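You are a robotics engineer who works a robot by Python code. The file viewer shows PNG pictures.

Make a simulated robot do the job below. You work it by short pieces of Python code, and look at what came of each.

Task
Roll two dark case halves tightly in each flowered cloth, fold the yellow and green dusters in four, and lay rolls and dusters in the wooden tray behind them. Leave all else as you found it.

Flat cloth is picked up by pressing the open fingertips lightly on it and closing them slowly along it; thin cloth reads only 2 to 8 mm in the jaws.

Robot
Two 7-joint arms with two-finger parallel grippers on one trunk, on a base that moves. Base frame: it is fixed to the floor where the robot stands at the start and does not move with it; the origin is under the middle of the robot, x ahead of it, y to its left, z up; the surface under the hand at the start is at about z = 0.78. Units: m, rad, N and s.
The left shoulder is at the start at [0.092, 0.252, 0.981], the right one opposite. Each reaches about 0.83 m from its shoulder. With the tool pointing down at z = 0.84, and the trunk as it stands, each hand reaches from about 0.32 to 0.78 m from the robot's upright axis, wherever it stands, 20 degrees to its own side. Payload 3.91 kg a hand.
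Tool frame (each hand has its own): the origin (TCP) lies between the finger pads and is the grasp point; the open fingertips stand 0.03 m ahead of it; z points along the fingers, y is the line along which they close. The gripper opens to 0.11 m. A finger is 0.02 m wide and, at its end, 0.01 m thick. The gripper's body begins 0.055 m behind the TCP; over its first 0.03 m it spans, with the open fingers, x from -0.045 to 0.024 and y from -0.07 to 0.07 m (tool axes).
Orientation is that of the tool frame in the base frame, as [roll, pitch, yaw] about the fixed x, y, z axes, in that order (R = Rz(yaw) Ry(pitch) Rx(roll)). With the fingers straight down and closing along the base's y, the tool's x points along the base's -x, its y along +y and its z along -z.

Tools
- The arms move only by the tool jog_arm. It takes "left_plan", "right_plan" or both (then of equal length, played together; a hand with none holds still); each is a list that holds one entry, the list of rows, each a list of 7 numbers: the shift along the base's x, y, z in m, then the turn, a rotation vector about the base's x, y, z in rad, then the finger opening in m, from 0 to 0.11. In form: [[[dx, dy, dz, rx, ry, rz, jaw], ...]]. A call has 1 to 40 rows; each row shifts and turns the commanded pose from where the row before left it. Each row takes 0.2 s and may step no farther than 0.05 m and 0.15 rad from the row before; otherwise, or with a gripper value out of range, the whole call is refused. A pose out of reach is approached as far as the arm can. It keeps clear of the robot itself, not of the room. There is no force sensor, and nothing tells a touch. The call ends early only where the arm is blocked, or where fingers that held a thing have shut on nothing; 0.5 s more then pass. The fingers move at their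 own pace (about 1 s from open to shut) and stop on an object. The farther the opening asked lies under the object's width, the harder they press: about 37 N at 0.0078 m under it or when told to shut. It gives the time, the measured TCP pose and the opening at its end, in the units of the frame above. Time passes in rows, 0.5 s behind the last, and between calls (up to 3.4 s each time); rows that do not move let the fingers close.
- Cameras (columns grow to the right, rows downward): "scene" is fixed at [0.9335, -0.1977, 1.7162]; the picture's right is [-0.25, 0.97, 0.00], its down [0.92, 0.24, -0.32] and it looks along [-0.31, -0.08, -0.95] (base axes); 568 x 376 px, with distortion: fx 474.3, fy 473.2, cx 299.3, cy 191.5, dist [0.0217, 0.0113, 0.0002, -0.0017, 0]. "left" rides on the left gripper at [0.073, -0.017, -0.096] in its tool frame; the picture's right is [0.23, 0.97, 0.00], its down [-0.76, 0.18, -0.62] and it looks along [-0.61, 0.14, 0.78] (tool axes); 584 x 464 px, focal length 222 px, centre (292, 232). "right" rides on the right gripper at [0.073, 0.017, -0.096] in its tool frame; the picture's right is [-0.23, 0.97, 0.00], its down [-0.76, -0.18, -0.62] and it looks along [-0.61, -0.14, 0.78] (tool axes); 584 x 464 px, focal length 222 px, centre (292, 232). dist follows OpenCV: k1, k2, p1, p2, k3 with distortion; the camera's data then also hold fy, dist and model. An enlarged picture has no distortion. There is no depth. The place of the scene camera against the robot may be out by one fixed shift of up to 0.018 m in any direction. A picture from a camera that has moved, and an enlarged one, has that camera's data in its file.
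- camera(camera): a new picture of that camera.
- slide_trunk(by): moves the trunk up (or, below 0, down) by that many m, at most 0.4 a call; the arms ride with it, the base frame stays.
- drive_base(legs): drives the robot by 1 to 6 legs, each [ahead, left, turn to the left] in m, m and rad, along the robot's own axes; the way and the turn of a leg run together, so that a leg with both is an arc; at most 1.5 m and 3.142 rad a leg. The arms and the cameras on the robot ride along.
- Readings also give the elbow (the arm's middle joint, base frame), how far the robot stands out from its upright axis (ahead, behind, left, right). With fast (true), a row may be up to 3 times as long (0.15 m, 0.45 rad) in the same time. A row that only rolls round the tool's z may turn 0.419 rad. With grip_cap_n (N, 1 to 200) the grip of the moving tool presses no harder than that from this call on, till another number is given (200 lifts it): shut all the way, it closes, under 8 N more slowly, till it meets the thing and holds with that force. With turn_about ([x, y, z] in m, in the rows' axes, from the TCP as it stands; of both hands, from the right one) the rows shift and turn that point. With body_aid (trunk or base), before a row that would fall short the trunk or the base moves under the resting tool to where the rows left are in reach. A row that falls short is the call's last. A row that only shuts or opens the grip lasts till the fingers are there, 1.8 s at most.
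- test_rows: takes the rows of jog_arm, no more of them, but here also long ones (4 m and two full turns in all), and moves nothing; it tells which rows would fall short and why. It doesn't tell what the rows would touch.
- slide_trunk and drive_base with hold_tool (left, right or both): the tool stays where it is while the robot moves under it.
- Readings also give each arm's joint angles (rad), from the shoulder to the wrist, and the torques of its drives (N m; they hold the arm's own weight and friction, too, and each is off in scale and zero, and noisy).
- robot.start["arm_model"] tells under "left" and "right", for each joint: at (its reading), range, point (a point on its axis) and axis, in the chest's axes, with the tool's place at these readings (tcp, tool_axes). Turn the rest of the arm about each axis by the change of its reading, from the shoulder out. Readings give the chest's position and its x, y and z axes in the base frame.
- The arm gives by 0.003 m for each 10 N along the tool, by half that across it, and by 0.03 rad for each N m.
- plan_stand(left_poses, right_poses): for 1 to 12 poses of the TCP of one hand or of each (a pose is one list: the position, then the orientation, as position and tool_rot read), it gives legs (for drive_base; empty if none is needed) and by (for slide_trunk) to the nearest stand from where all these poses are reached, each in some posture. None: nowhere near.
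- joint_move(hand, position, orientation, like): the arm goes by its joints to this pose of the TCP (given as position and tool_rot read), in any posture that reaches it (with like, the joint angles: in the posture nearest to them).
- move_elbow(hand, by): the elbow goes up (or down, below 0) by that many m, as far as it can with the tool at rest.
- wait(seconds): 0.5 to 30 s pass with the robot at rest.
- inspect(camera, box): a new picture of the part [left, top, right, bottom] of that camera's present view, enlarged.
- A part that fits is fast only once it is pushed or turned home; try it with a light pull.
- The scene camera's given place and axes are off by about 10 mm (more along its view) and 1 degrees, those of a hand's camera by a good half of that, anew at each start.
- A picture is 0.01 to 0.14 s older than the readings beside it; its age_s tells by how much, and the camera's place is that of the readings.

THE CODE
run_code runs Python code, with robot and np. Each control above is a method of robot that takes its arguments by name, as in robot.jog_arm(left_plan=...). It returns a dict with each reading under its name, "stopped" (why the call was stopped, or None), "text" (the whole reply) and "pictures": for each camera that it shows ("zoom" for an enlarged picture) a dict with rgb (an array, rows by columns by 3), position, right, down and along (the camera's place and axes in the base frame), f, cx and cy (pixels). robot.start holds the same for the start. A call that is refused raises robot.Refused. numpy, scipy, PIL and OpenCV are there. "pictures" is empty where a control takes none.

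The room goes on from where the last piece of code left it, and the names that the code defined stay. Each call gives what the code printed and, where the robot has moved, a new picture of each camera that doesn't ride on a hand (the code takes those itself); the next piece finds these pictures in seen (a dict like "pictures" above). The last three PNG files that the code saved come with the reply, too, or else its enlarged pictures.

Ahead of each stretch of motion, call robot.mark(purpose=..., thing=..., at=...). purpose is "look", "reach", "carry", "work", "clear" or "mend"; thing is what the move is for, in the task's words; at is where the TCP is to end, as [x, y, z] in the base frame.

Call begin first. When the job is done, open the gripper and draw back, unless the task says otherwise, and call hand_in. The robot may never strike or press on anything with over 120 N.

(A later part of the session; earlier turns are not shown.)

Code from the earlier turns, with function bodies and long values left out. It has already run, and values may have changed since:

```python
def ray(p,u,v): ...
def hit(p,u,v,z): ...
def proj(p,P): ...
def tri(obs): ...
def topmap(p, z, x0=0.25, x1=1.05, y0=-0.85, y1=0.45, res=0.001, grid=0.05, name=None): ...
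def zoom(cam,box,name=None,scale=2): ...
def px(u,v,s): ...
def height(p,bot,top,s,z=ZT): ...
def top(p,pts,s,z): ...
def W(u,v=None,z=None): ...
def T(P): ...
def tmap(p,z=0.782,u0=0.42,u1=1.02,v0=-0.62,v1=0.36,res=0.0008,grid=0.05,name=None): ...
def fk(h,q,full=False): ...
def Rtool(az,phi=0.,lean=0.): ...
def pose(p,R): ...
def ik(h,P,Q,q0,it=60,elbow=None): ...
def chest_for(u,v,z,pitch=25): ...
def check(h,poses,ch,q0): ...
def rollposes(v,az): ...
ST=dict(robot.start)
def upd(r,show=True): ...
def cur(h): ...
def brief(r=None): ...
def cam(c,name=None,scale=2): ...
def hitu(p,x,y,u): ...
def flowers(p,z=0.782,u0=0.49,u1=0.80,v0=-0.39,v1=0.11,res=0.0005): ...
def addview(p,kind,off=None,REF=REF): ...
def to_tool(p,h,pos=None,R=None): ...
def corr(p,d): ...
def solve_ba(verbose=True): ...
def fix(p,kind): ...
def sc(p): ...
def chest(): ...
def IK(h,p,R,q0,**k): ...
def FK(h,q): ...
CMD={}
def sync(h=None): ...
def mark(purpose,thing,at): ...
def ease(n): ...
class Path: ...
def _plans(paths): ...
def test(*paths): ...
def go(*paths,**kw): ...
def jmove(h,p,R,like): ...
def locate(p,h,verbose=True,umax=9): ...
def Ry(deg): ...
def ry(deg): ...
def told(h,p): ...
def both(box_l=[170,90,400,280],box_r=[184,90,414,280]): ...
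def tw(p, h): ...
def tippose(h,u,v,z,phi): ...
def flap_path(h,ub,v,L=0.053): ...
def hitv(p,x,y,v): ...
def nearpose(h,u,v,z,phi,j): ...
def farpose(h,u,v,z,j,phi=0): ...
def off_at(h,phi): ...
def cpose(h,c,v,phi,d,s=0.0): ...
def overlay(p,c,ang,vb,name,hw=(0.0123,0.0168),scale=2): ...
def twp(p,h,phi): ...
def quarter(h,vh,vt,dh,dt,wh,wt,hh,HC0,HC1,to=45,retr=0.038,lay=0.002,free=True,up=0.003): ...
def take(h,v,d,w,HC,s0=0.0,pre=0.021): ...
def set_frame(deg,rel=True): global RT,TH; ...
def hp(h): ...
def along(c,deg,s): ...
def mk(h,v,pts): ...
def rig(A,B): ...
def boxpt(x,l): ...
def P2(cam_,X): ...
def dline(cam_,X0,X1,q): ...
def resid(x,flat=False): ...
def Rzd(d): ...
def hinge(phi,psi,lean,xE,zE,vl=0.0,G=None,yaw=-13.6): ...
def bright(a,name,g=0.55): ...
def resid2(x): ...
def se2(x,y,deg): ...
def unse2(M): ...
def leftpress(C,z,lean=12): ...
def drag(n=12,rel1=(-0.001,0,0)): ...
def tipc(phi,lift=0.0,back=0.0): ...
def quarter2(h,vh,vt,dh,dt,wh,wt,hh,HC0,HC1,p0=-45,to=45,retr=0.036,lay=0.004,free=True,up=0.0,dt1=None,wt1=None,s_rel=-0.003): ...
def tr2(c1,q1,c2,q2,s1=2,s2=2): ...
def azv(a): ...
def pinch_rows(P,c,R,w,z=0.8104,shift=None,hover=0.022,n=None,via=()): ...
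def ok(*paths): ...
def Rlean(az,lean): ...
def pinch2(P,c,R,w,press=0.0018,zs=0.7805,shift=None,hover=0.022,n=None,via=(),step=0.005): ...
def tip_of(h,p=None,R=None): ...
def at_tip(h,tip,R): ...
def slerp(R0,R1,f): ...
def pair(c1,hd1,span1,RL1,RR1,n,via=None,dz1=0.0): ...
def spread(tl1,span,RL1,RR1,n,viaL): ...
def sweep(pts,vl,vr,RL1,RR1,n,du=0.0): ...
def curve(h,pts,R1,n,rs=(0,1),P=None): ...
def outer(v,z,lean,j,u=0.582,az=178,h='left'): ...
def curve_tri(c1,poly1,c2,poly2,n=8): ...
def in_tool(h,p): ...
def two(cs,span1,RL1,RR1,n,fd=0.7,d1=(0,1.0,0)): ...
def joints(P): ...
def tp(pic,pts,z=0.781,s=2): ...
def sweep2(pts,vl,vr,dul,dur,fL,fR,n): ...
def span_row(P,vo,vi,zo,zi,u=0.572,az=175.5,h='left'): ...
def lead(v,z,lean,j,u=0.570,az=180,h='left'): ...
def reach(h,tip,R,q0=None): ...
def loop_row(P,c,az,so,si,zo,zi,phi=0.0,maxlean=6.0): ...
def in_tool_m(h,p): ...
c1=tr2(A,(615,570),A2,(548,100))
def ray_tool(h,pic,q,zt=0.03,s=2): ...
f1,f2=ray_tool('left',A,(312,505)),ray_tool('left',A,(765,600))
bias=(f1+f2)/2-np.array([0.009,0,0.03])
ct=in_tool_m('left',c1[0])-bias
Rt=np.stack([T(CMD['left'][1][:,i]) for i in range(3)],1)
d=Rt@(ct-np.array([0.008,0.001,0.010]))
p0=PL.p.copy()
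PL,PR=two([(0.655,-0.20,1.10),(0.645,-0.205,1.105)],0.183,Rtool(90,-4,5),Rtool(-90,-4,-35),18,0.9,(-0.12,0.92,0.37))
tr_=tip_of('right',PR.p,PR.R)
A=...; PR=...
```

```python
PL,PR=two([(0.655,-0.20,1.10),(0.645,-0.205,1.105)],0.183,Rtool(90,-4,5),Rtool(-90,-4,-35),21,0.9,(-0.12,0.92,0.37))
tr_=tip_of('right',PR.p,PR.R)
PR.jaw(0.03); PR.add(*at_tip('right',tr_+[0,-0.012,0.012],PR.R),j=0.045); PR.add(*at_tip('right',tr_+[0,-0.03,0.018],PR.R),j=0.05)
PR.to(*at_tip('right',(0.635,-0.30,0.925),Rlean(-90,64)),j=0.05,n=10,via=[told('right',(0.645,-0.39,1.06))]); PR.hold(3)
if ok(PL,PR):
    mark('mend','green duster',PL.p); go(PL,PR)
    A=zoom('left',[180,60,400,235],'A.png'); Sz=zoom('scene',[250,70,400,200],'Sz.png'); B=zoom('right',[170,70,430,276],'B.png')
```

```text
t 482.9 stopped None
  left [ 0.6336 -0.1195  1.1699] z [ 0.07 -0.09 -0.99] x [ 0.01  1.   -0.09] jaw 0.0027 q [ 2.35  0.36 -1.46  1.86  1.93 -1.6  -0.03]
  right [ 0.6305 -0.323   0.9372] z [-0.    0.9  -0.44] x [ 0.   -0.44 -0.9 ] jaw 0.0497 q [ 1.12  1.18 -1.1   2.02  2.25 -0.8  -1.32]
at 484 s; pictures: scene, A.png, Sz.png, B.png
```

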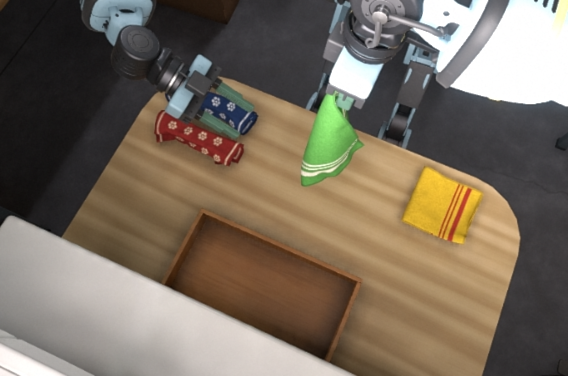

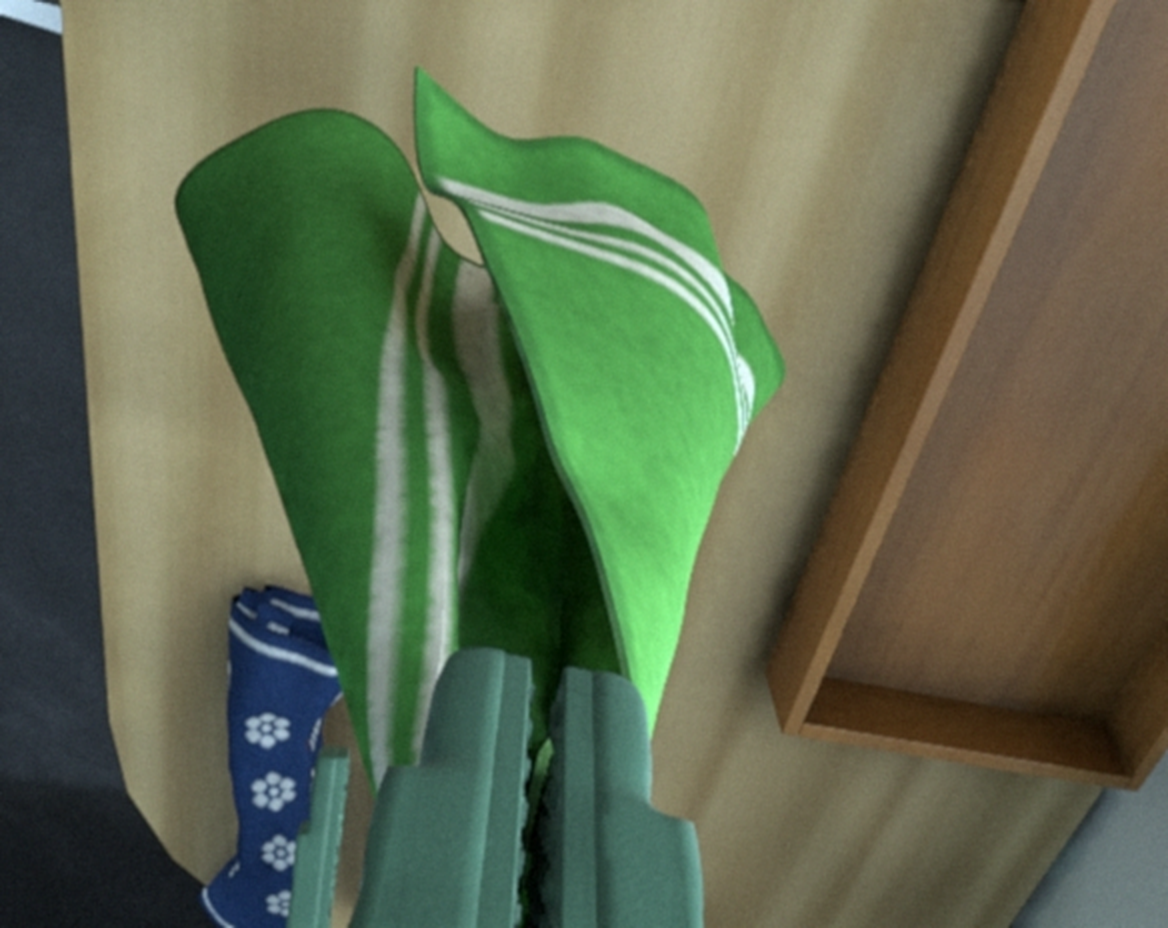

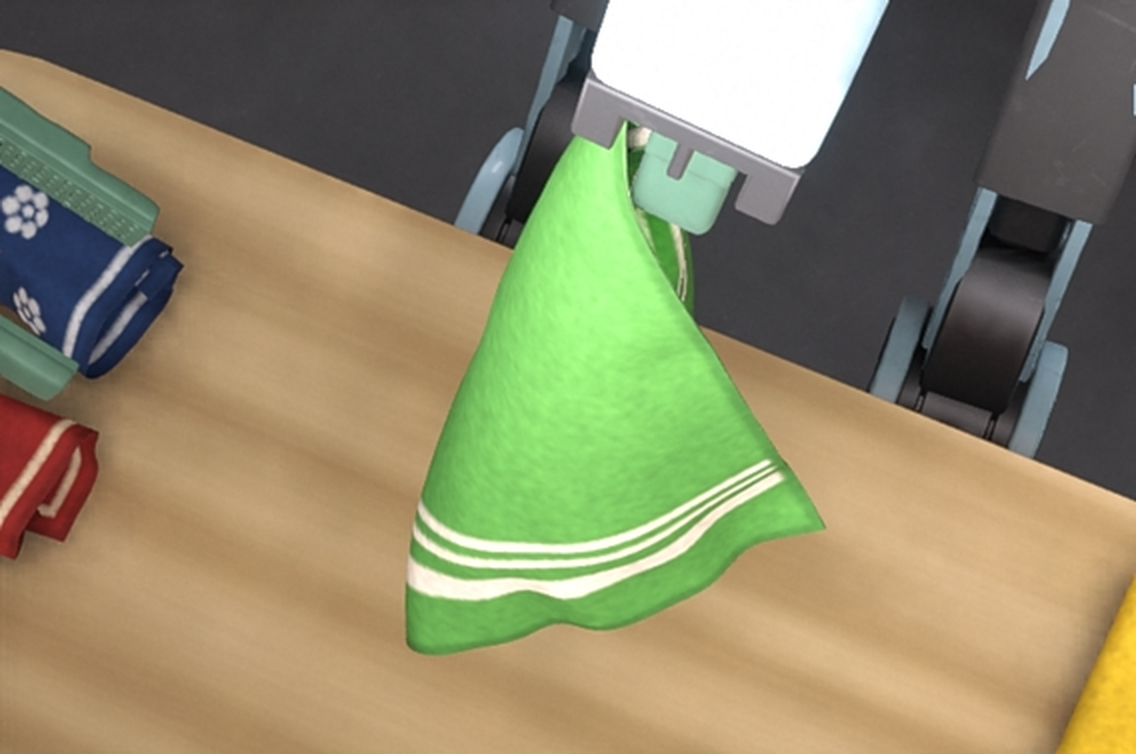

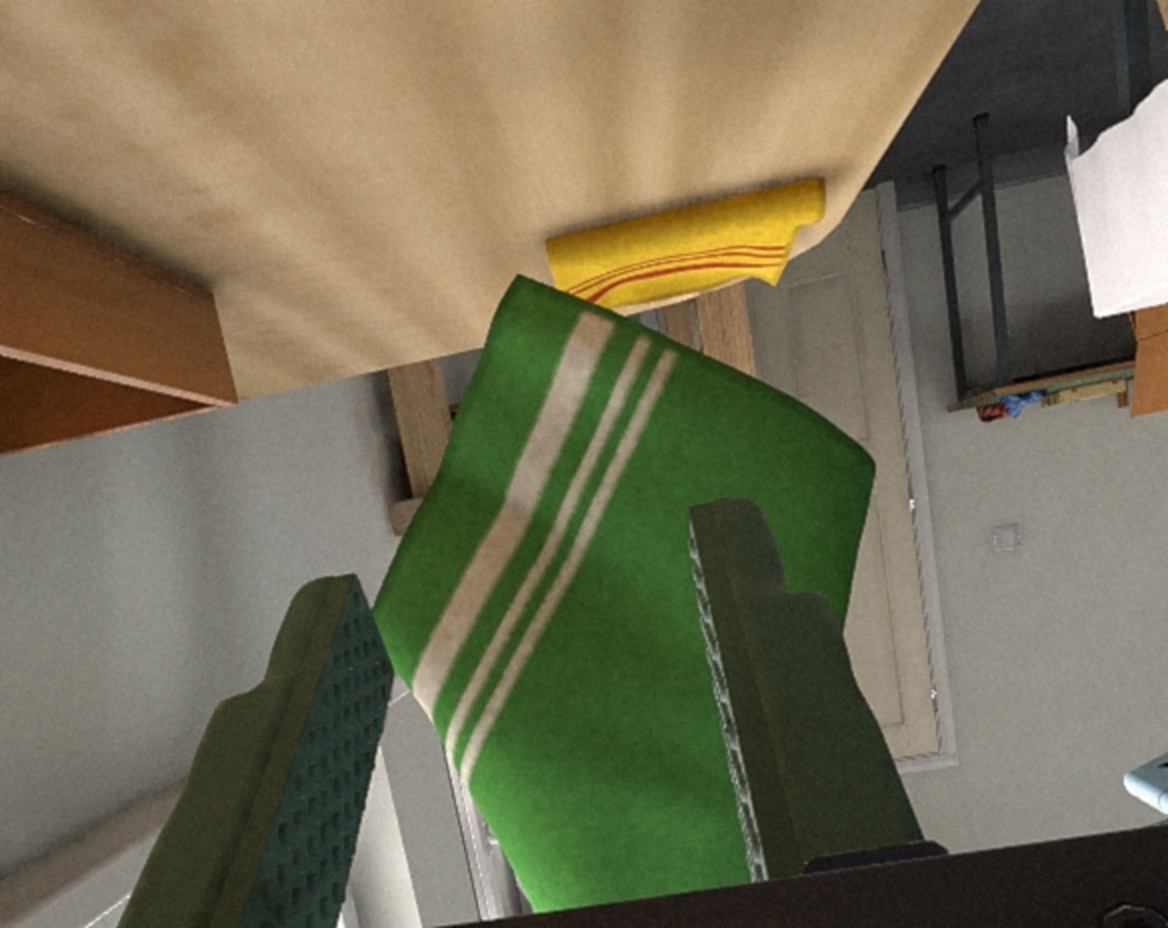

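```python
c=tr2(A,(417,67),Sz,(825,528)); print(c,tip_of('left'))
for r in curve_tri(A,[(500,135),(575,137),(690,190)],Sz,[(825,528),(760,545),(715,590),(610,630),(555,625),(430,655),(407,640)]): print('low edge',r)
for r in curve_tri(A,[(425,180),(500,285),(560,470)],Sz,[(825,528),(785,465),(700,330),(640,210),(627,125)]): print('top edge',r)
for tip in ((0.60,-0.10,1.14),(0.58,-0.06,1.14),(0.62,-0.02,1.14),(0.58,-0.14,1.14)):
  for ang in (-170,-190):
    PL=Path('left'); t0=tip_of('left'); R0=PL.R.copy(); n=24
    for k in range(1,n+1): PL.add(*at_tip('left',t0+(np.array(tip)-t0)*k/n,Rzd(ang*k/n)@R0))
    print(tip,ang,joints(PL)[-1])
```

```text
(array([ 0.6045, -0.0732,  0.9414]), [0.0188, 0.0188]) [ 0.634  -0.1207  1.1389]
low edge (array([ 0.6214, -0.128 ,  0.7972]), [0.0001, 0.0001])
low edge (array([ 0.6409, -0.111 ,  0.8615]), [0.0, 0.0])
low edge (array([ 0.6652, -0.1026,  0.9316]), [0.0, 0.0])
top edge (array([ 0.6041, -0.0985,  0.9998]), [0.0, 0.0])
top edge (array([ 0.6195, -0.1013,  1.0413]), [0.0, 0.0])
top edge (array([ 0.6306, -0.1104,  1.0878]), [0.0001, 0.0001])
(0.6, -0.1, 1.14) -170 (array([ 2.24,  0.3 , -1.34,  1.82,  2.01, -1.87, -2.92]), 0.0, 0.08)
(0.6, -0.1, 1.14) -190 (array([ 2.07,  0.22, -1.14,  1.83,  1.89, -2.01, -3.  ]), 0.0659, 0.0)
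(0.58, -0.06, 1.14) -170 (array([ 2.24,  0.42, -1.31,  1.97,  2.05, -1.87, -2.88]), 0.0, 0.12)
(0.58, -0.06, 1.14) -190 (array([ 2.07,  0.34, -1.11,  1.97,  1.96, -2.01, -3.  ]), 0.0524, 0.0)
(0.62, -0.02, 1.14) -170 (array([ 2.17,  0.51, -1.27,  1.9 ,  1.98, -1.96, -3.  ]), 0.0099, 0.0)
(0.62, -0.02, 1.14) -190 (array([ 2.04,  0.44, -1.1 ,  1.9 ,  1.9 , -2.01, -3.  ]), 0.1201, 0.0)
(0.58, -0.14, 1.14) -170 (array([ 2.26,  0.18, -1.34,  1.79,  2.02, -1.84, -2.84]), 0.0, 0.16)
(0.58, -0.14, 1.14) -190 (array([ 2.1 ,  0.11, -1.16,  1.79,  1.9 , -2.01, -3.  ]), 0.0343, 0.0)
at 484 s; pictures: none, as the robot has not moved
```

```python
A=zoom('left',[180,60,400,235],'A.png'); Sz=zoom('scene',[250,70,400,200],'Sz.png'); B=zoom('right',[170,70,430,276],'B.png')
print(tp(Sz,[(825,528)],0.92),tp(A,[(417,67)],0.92),tp(Sz,[(825,528)],0.90),tp(A,[(417,67)],0.90))
```

```text
[[ 0.6028 -0.0562  0.92  ]] [[ 0.5972 -0.0948  0.92  ]] [[ 0.594  -0.0567  0.9   ]] [[ 0.5964 -0.0982  0.9   ]]
at 488 s; pictures: A.png, Sz.png, B.png
```

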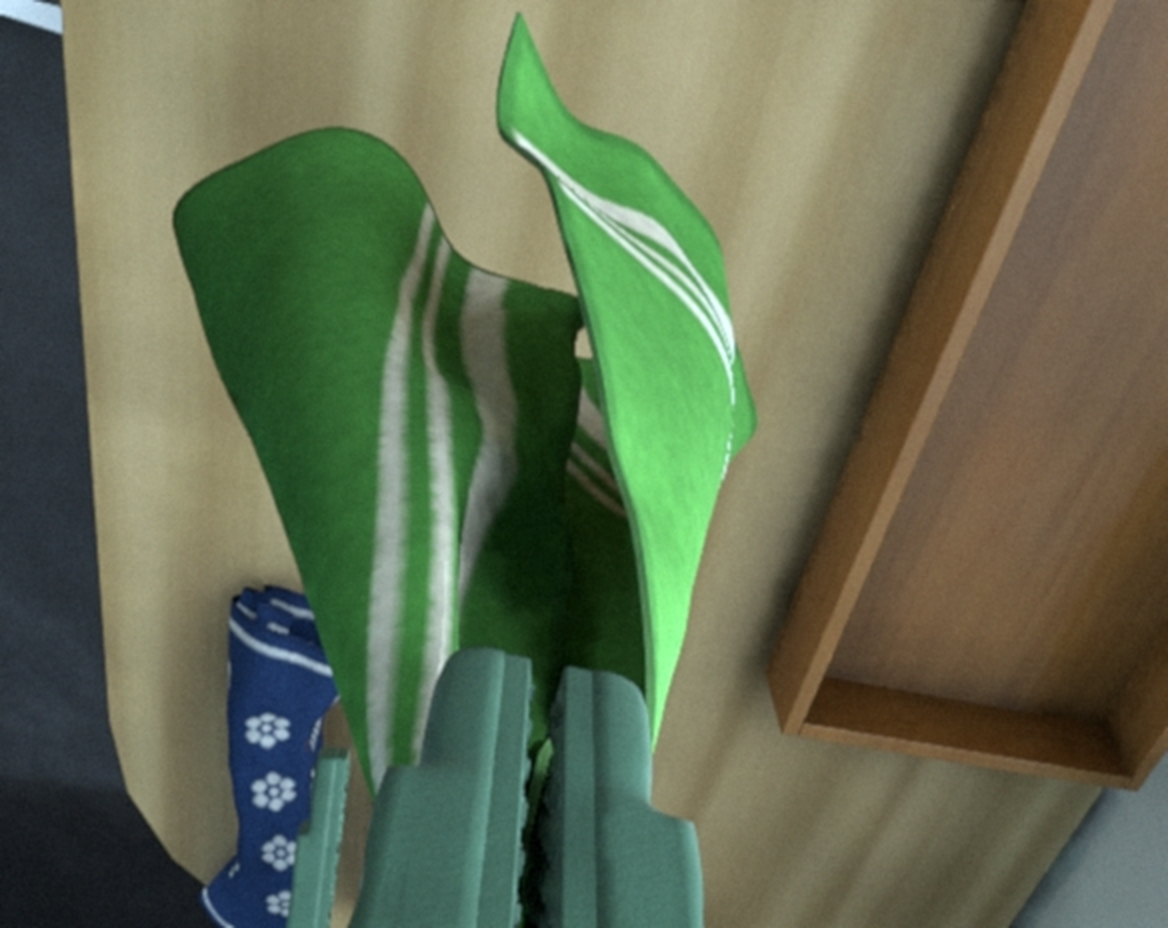

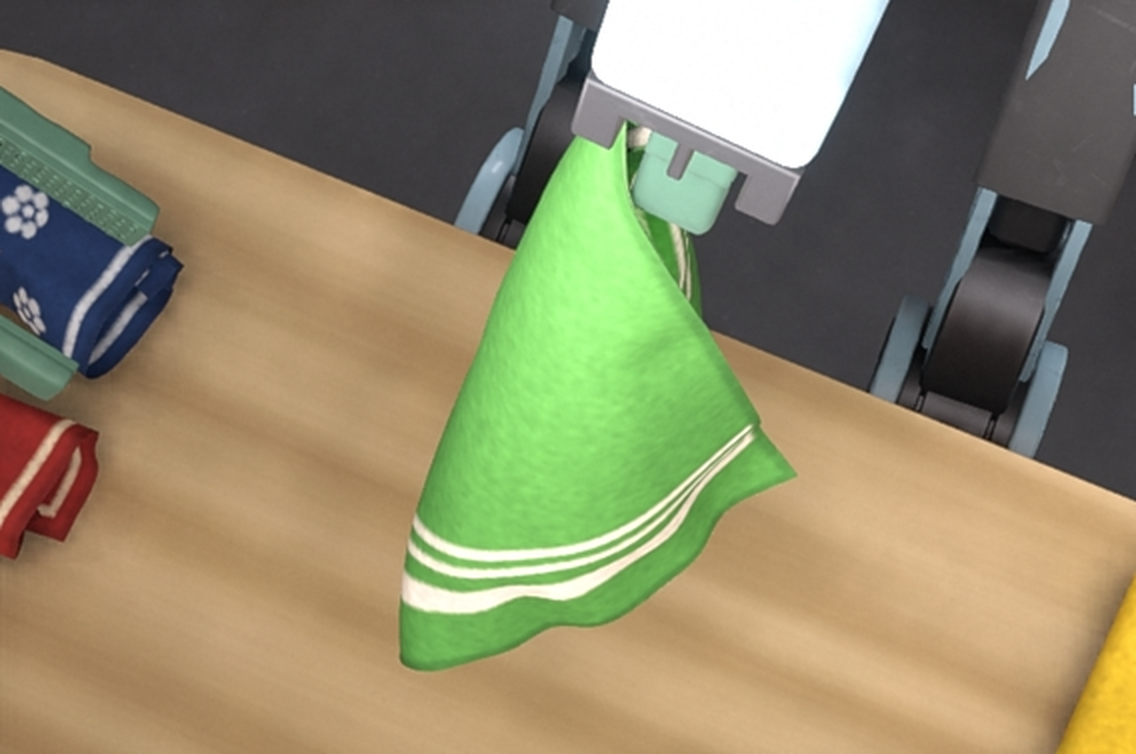

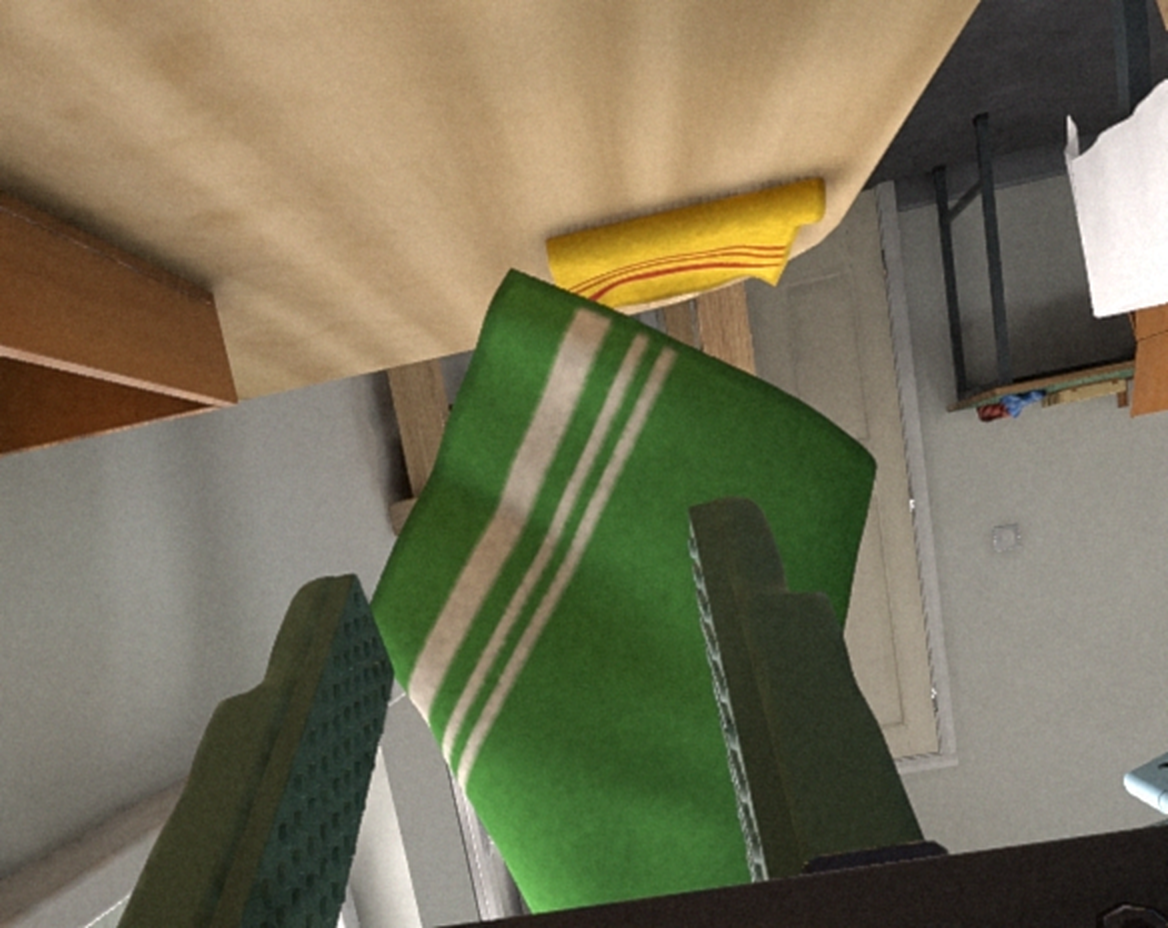

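```python
PL=Path('left'); t0=tip_of('left'); R0=PL.R.copy(); n=26; tip=np.array((0.60,-0.11,1.145))
for k in range(1,n+1):
    s=0.6*k/n+0.4*(0.5-0.5*np.cos(np.pi*k/n)); PL.add(*at_tip('left',t0+(tip-t0)*s,Rzd(-166*s)@R0))
if ok(PL):
    mark('mend','green duster',PL.p); go(PL); upd(robot.wait(seconds=3),False)
    A=zoom('left',[180,60,400,235],'A.png'); Sz=zoom('scene',[250,60,400,190],'Sz.png'); B=zoom('right',[170,70,430,276],'B.png')
```

```text
t 493.7 stopped None
  left [ 0.6046 -0.1137  1.176 ] z [-0.09  0.07 -0.99] x [ 0.24 -0.97 -0.09] jaw 0.0027 q [ 2.26  0.27 -1.35  1.78  2.03 -1.86 -2.85]
  right [ 0.6307 -0.3232  0.9375] z [-0.    0.9  -0.44] x [ 0.   -0.44 -0.9 ] jaw 0.0497 q [ 1.13  1.18 -1.1   2.02  2.25 -0.8  -1.32]
at 497 s; pictures: scene, A.png, Sz.png, B.png
```

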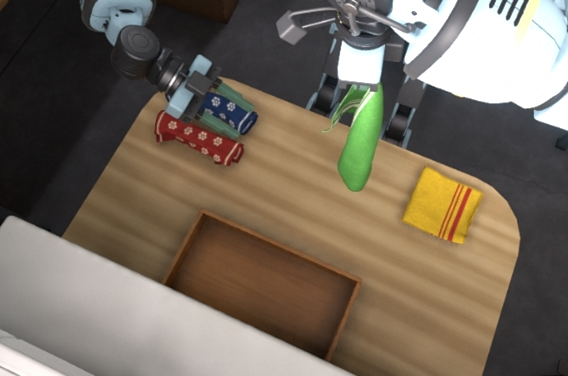

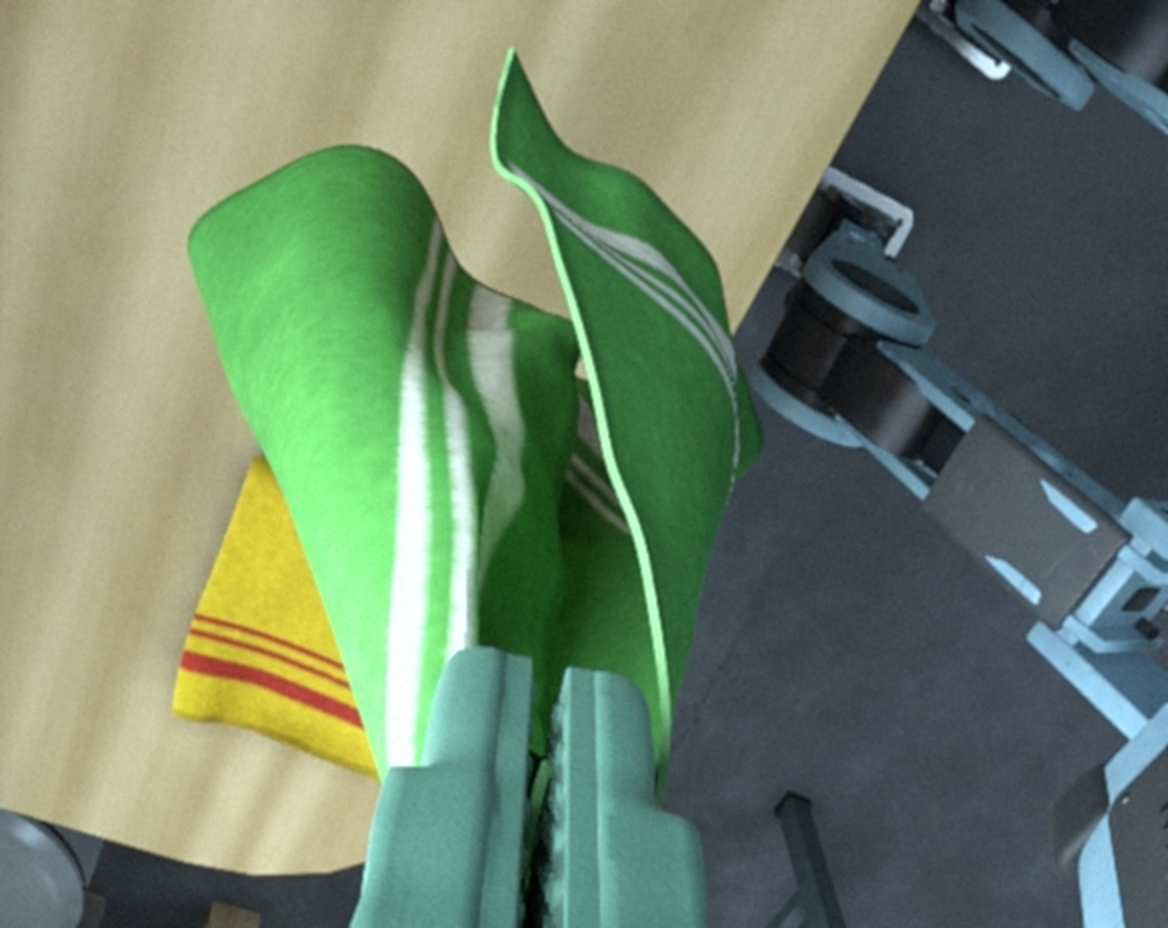

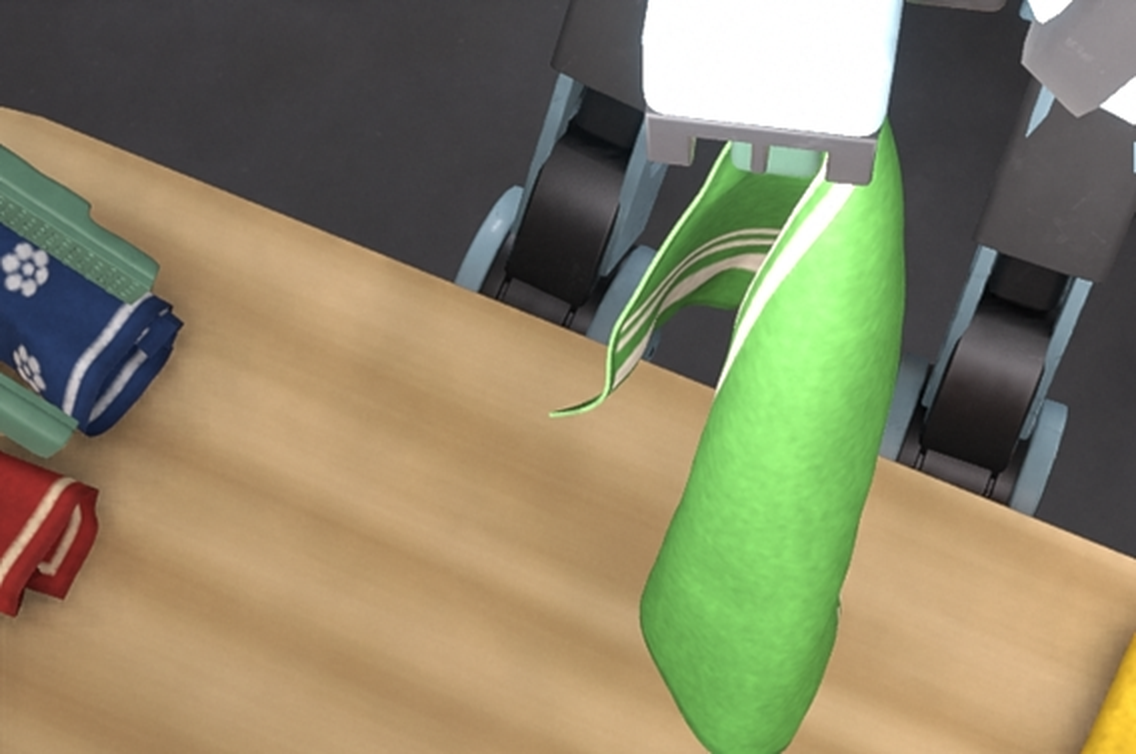

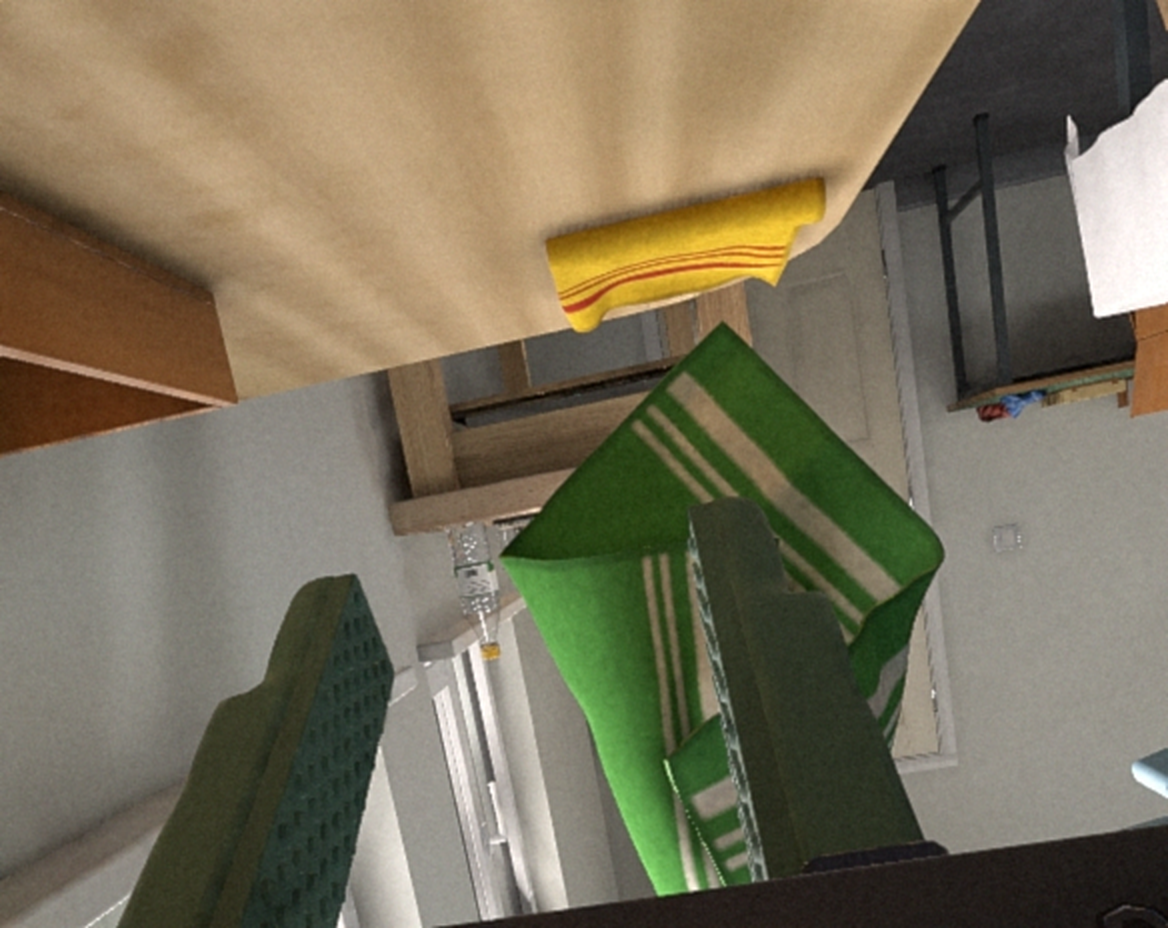

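```python
print(tr2(A,(513,48),B,(665,760)),tr2(A,(513,48),Sz,(550,415)),tr2(B,(665,760),Sz,(550,415)))
for r in curve_tri(B,[(680,795),(700,850)],A,[(513,48),(497,100),(495,160),(530,195),(570,300),(610,470)]): print('top edge',r)
for r in curve_tri(B,[(690,738),(718,715)],A,[(513,48),(540,110),(570,150),(620,168),(680,215),(718,270)]): print('low edge',r)
f1,f2=ray_tool('right',B,(356,574)),ray_tool('right',B,(690,507)); print(f1,f2)
A4=zoom('left',[180,60,400,235],'A.png')
```

```text
(array([ 0.6264, -0.1501,  0.9904]), [0.0043, 0.0043]) (array([ 0.6289, -0.1485,  1.0097]), [0.0051, 0.0051]) (array([ 0.6202, -0.1467,  0.9925]), [0.0023, 0.0023])
top edge (array([ 0.6202, -0.1333,  1.0072]), [0.0001, 0.0001])
top edge (array([ 0.6171, -0.1333,  1.0265]), [0.0001, 0.0001])
low edge (array([ 0.6138, -0.14  ,  0.9877]), [0.0001, 0.0001])
low edge (array([ 0.6042, -0.1403,  0.9821]), [0.0001, 0.0001])
[ 0.0084 -0.0252  0.03  ] [0.0079 0.0229 0.03  ]
at 497 s; pictures: A.png
```

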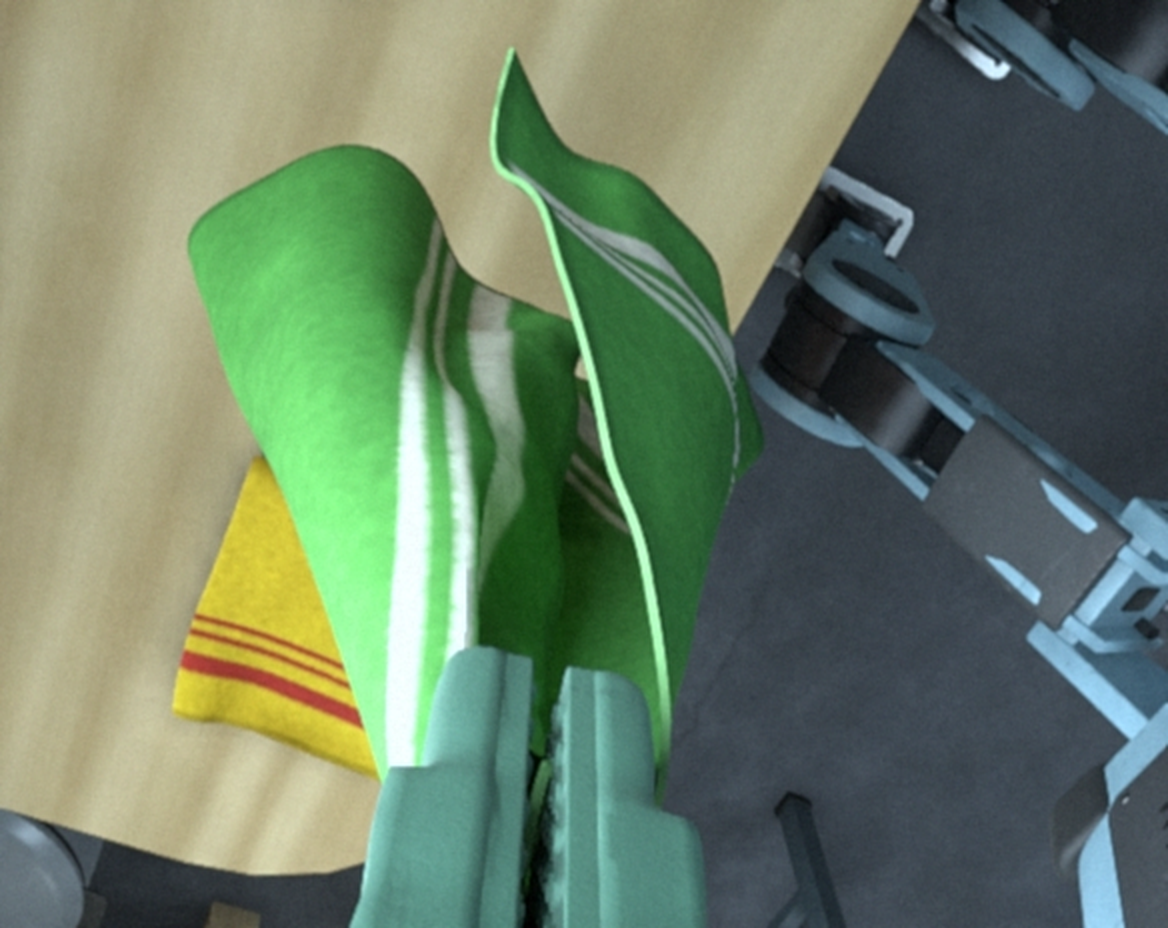

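```python
for az in (-60,-68,-76):
    RR=Rlean(az,80); d=np.array([-np.cos(np.radians(az)),-np.sin(np.radians(az)),0]); tg=np.array([0.618,-0.150,0.995])+0.022*d
    PR=Path('right'); curve('right',[tg-0.10*d+[0,0,-0.015],tg-0.045*d+[0,0,0.002],tg],RR,11,(0,0.7),PR); PR.hold(1)
    o=ok(PR); print(az,o,joints(PR)[-1])
    if o: break
if ok(PR):
    mark('mend','green duster',PR.p); go(PR)
    A=zoom('left',[200,40,380,183],'A.png'); Sz=zoom('scene',[290,85,380,165],'Sz.png'); B=zoom('right',[200,110,400,269],'B.png')
```

```text
-60 True (array([ 1.01,  0.41, -0.7 ,  1.75,  2.05, -1.4 , -1.15]), 0.0, 0.6)
  dev right [-0.0016  0.0001  0.0007] 0.005
t 499.4 stopped None
  left [ 0.6047 -0.1135  1.1762] z [-0.09  0.07 -0.99] x [ 0.24 -0.97 -0.09] jaw 0.0027 q [ 2.26  0.27 -1.35  1.78  2.03 -1.86 -2.85]
  right [ 0.6168 -0.1529  0.9997] z [-0.49  0.85 -0.17] x [ 0.08 -0.15 -0.99] jaw 0.0497 q [ 1.29  0.6  -1.13  1.76  2.37 -1.12 -1.36]
at 499 s; pictures: scene, A.png, Sz.png, B.png
```

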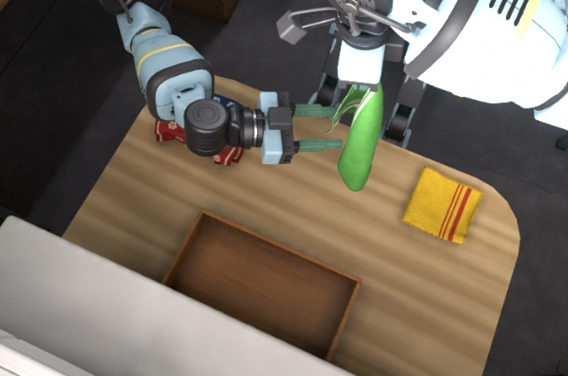

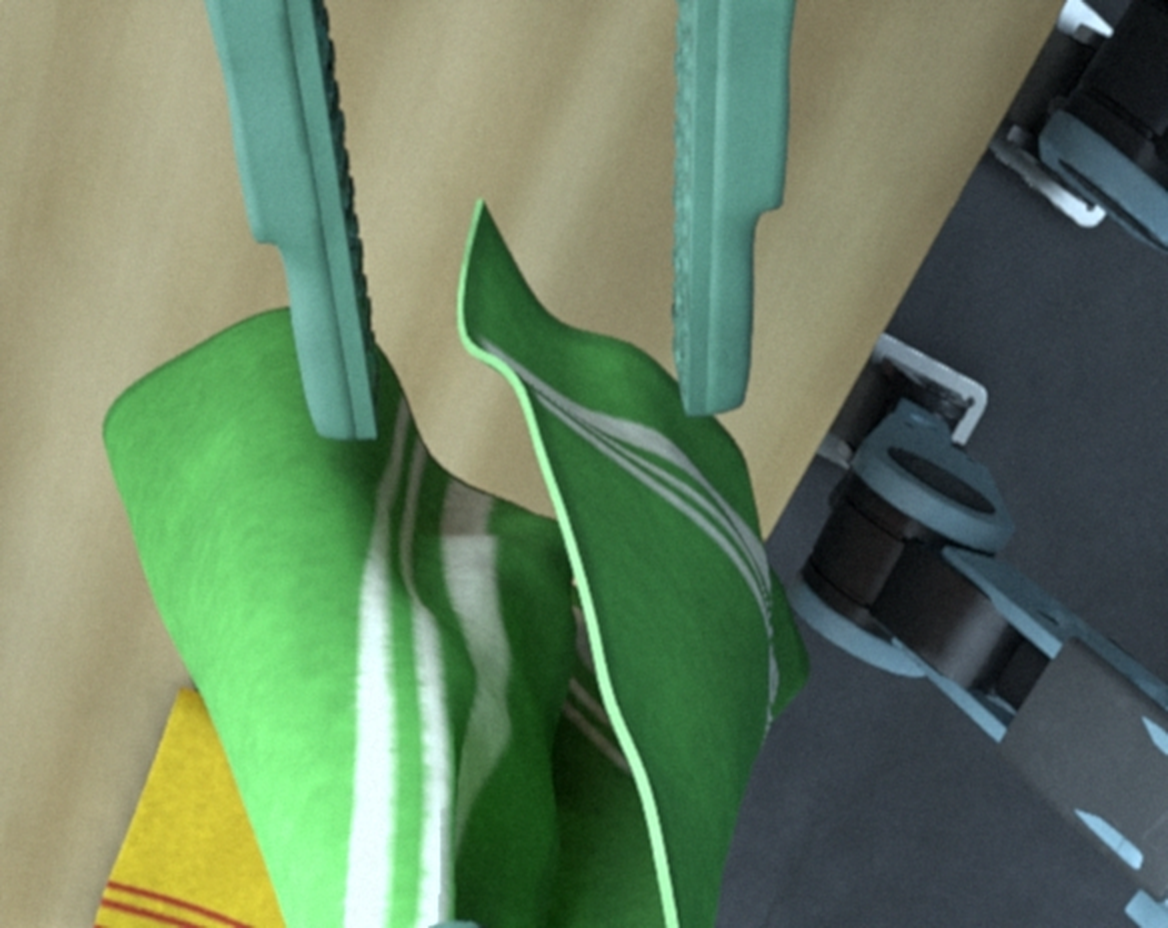

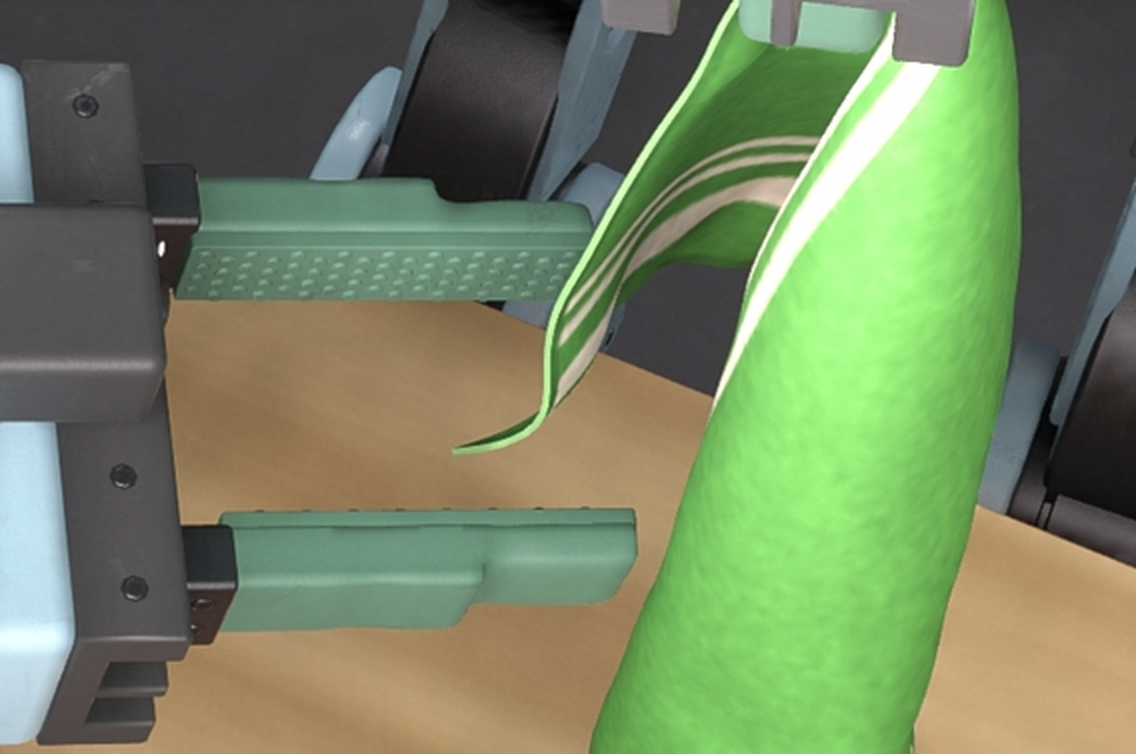

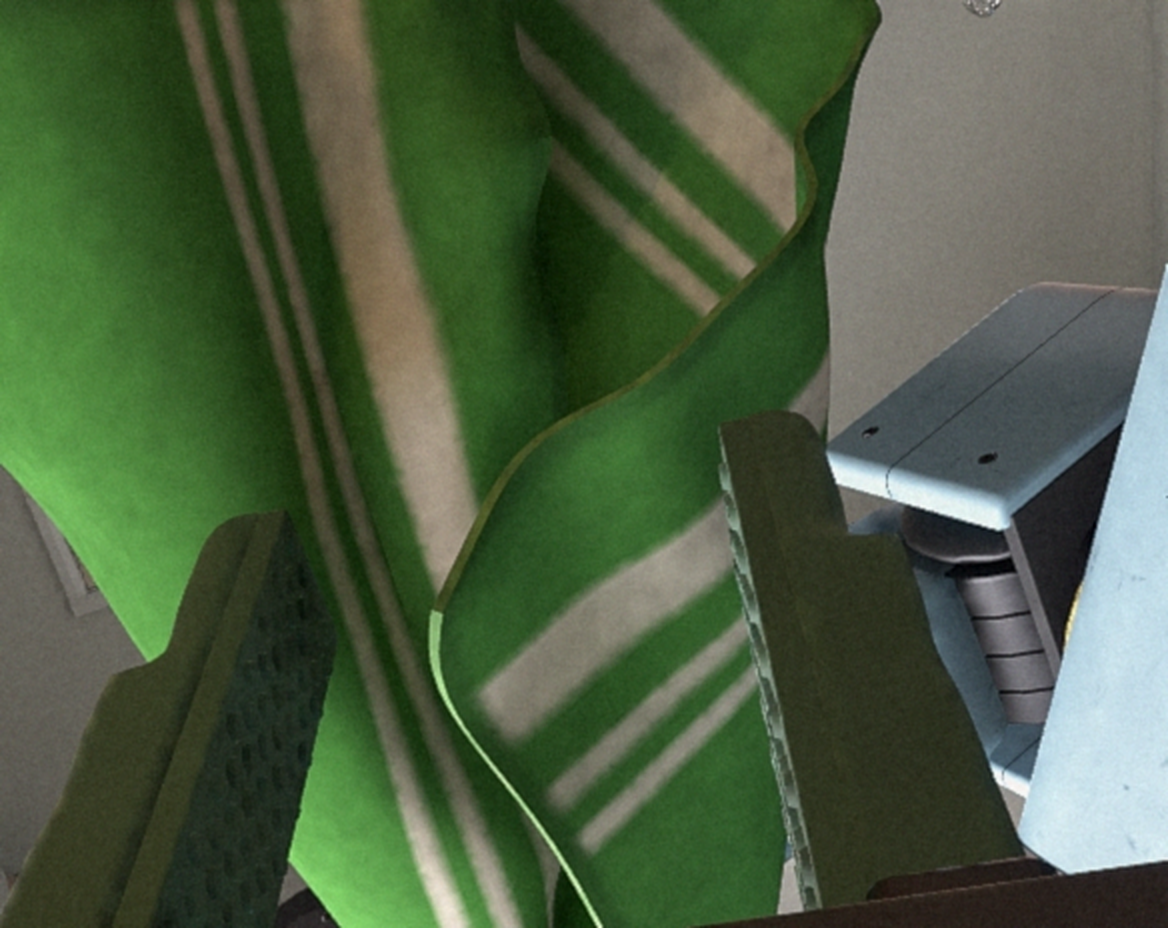

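```python
c=tr2(B,(437,613),Sz,(454,452)); c2=tr2(B,(437,613),A,(481,200)); print(c,c2,in_tool_m('right',c[0]),in_tool_m('right',c2[0]))
for r in curve_tri(B,[(460,725),(520,800)],A,[(481,200),(463,270),(465,335),(510,375),(560,510)]): print('top edge',r,in_tool_m('right',r[0]))
for r in curve_tri(B,[(490,495),(545,432),(640,382)],A,[(481,200),(520,275),(560,320),(630,345),(690,400),(745,470)]): print('low edge',r,in_tool_m('right',r[0]))
print('fingers by A+B',in_tool_m('right',tr2(B,(722,428),A,(690,415))[0]))
```

```text
(array([ 0.62  , -0.1442,  0.9923]), [0.0008, 0.0008]) (array([ 0.6275, -0.1491,  0.989 ]), [0.005, 0.005]) [ 0.0063 -0.0071  0.0071] [ 0.0109 -0.0112 -0.0002]
top edge (array([ 0.6174, -0.1299,  1.0114]), [0.0, 0.0]) [-0.0149 -0.012   0.0172]
top edge (array([ 0.6119, -0.1267,  1.0258]), [0.0, 0.0]) [-0.0301 -0.0089  0.0202]
low edge (array([ 0.6104, -0.1387,  0.9847]), [0.0001, 0.0001]) [ 0.0121 -0.0016  0.0178]
low edge (array([ 0.6031, -0.1391,  0.9807]), [0.0, 0.0]) [0.0155 0.005  0.0218]
low edge (array([ 0.5907, -0.1374,  0.9799]), [0.0, 0.0]) [0.0149 0.0148 0.0295]
fingers by A+B [0.0074 0.0195 0.0309]
at 499 s; pictures: none, as the robot has not moved
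```

```python
PR=Path('right'); Rt=np.stack([T(PR.R[:,i]) for i in range(3)],1); d=Rt@np.array([0.0,-0.005,-0.001]); p0=PR.p.copy()
for s,j in ((0.5,0.041),(1,0.031),(1,0.022),(1,0.013)): PR.add(p0+s*d,j=j)
PR.jaw(0.0); PR.hold(1)
if ok(PR):
    mark('mend','green duster',PR.p); go(PR,grip_cap_n=16)
    A=zoom('left',[200,40,380,183],'A.png'); B=zoom('right',[200,110,400,269],'B.png'); print(tip_of('left'),tip_of('right'))
```

```text
dev right [-0.0018  0.0001  0.0009] 0.004
t 502.7 stopped None
  left [ 0.6047 -0.1135  1.1762] z [-0.09  0.07 -0.99] x [ 0.24 -0.97 -0.09] jaw 0.0027 q [ 2.26  0.27 -1.35  1.78  2.03 -1.86 -2.84]
  right [ 0.6214 -0.1512  1.0001] z [-0.49  0.85 -0.17] x [ 0.09 -0.15 -0.98] jaw 0.002 q [ 1.31  0.6  -1.15  1.74  2.39 -1.12 -1.37]
[ 0.6   -0.11   1.145] [ 0.6118 -0.1293  0.9952]
at 503 s; pictures: scene, A.png, B.png
```

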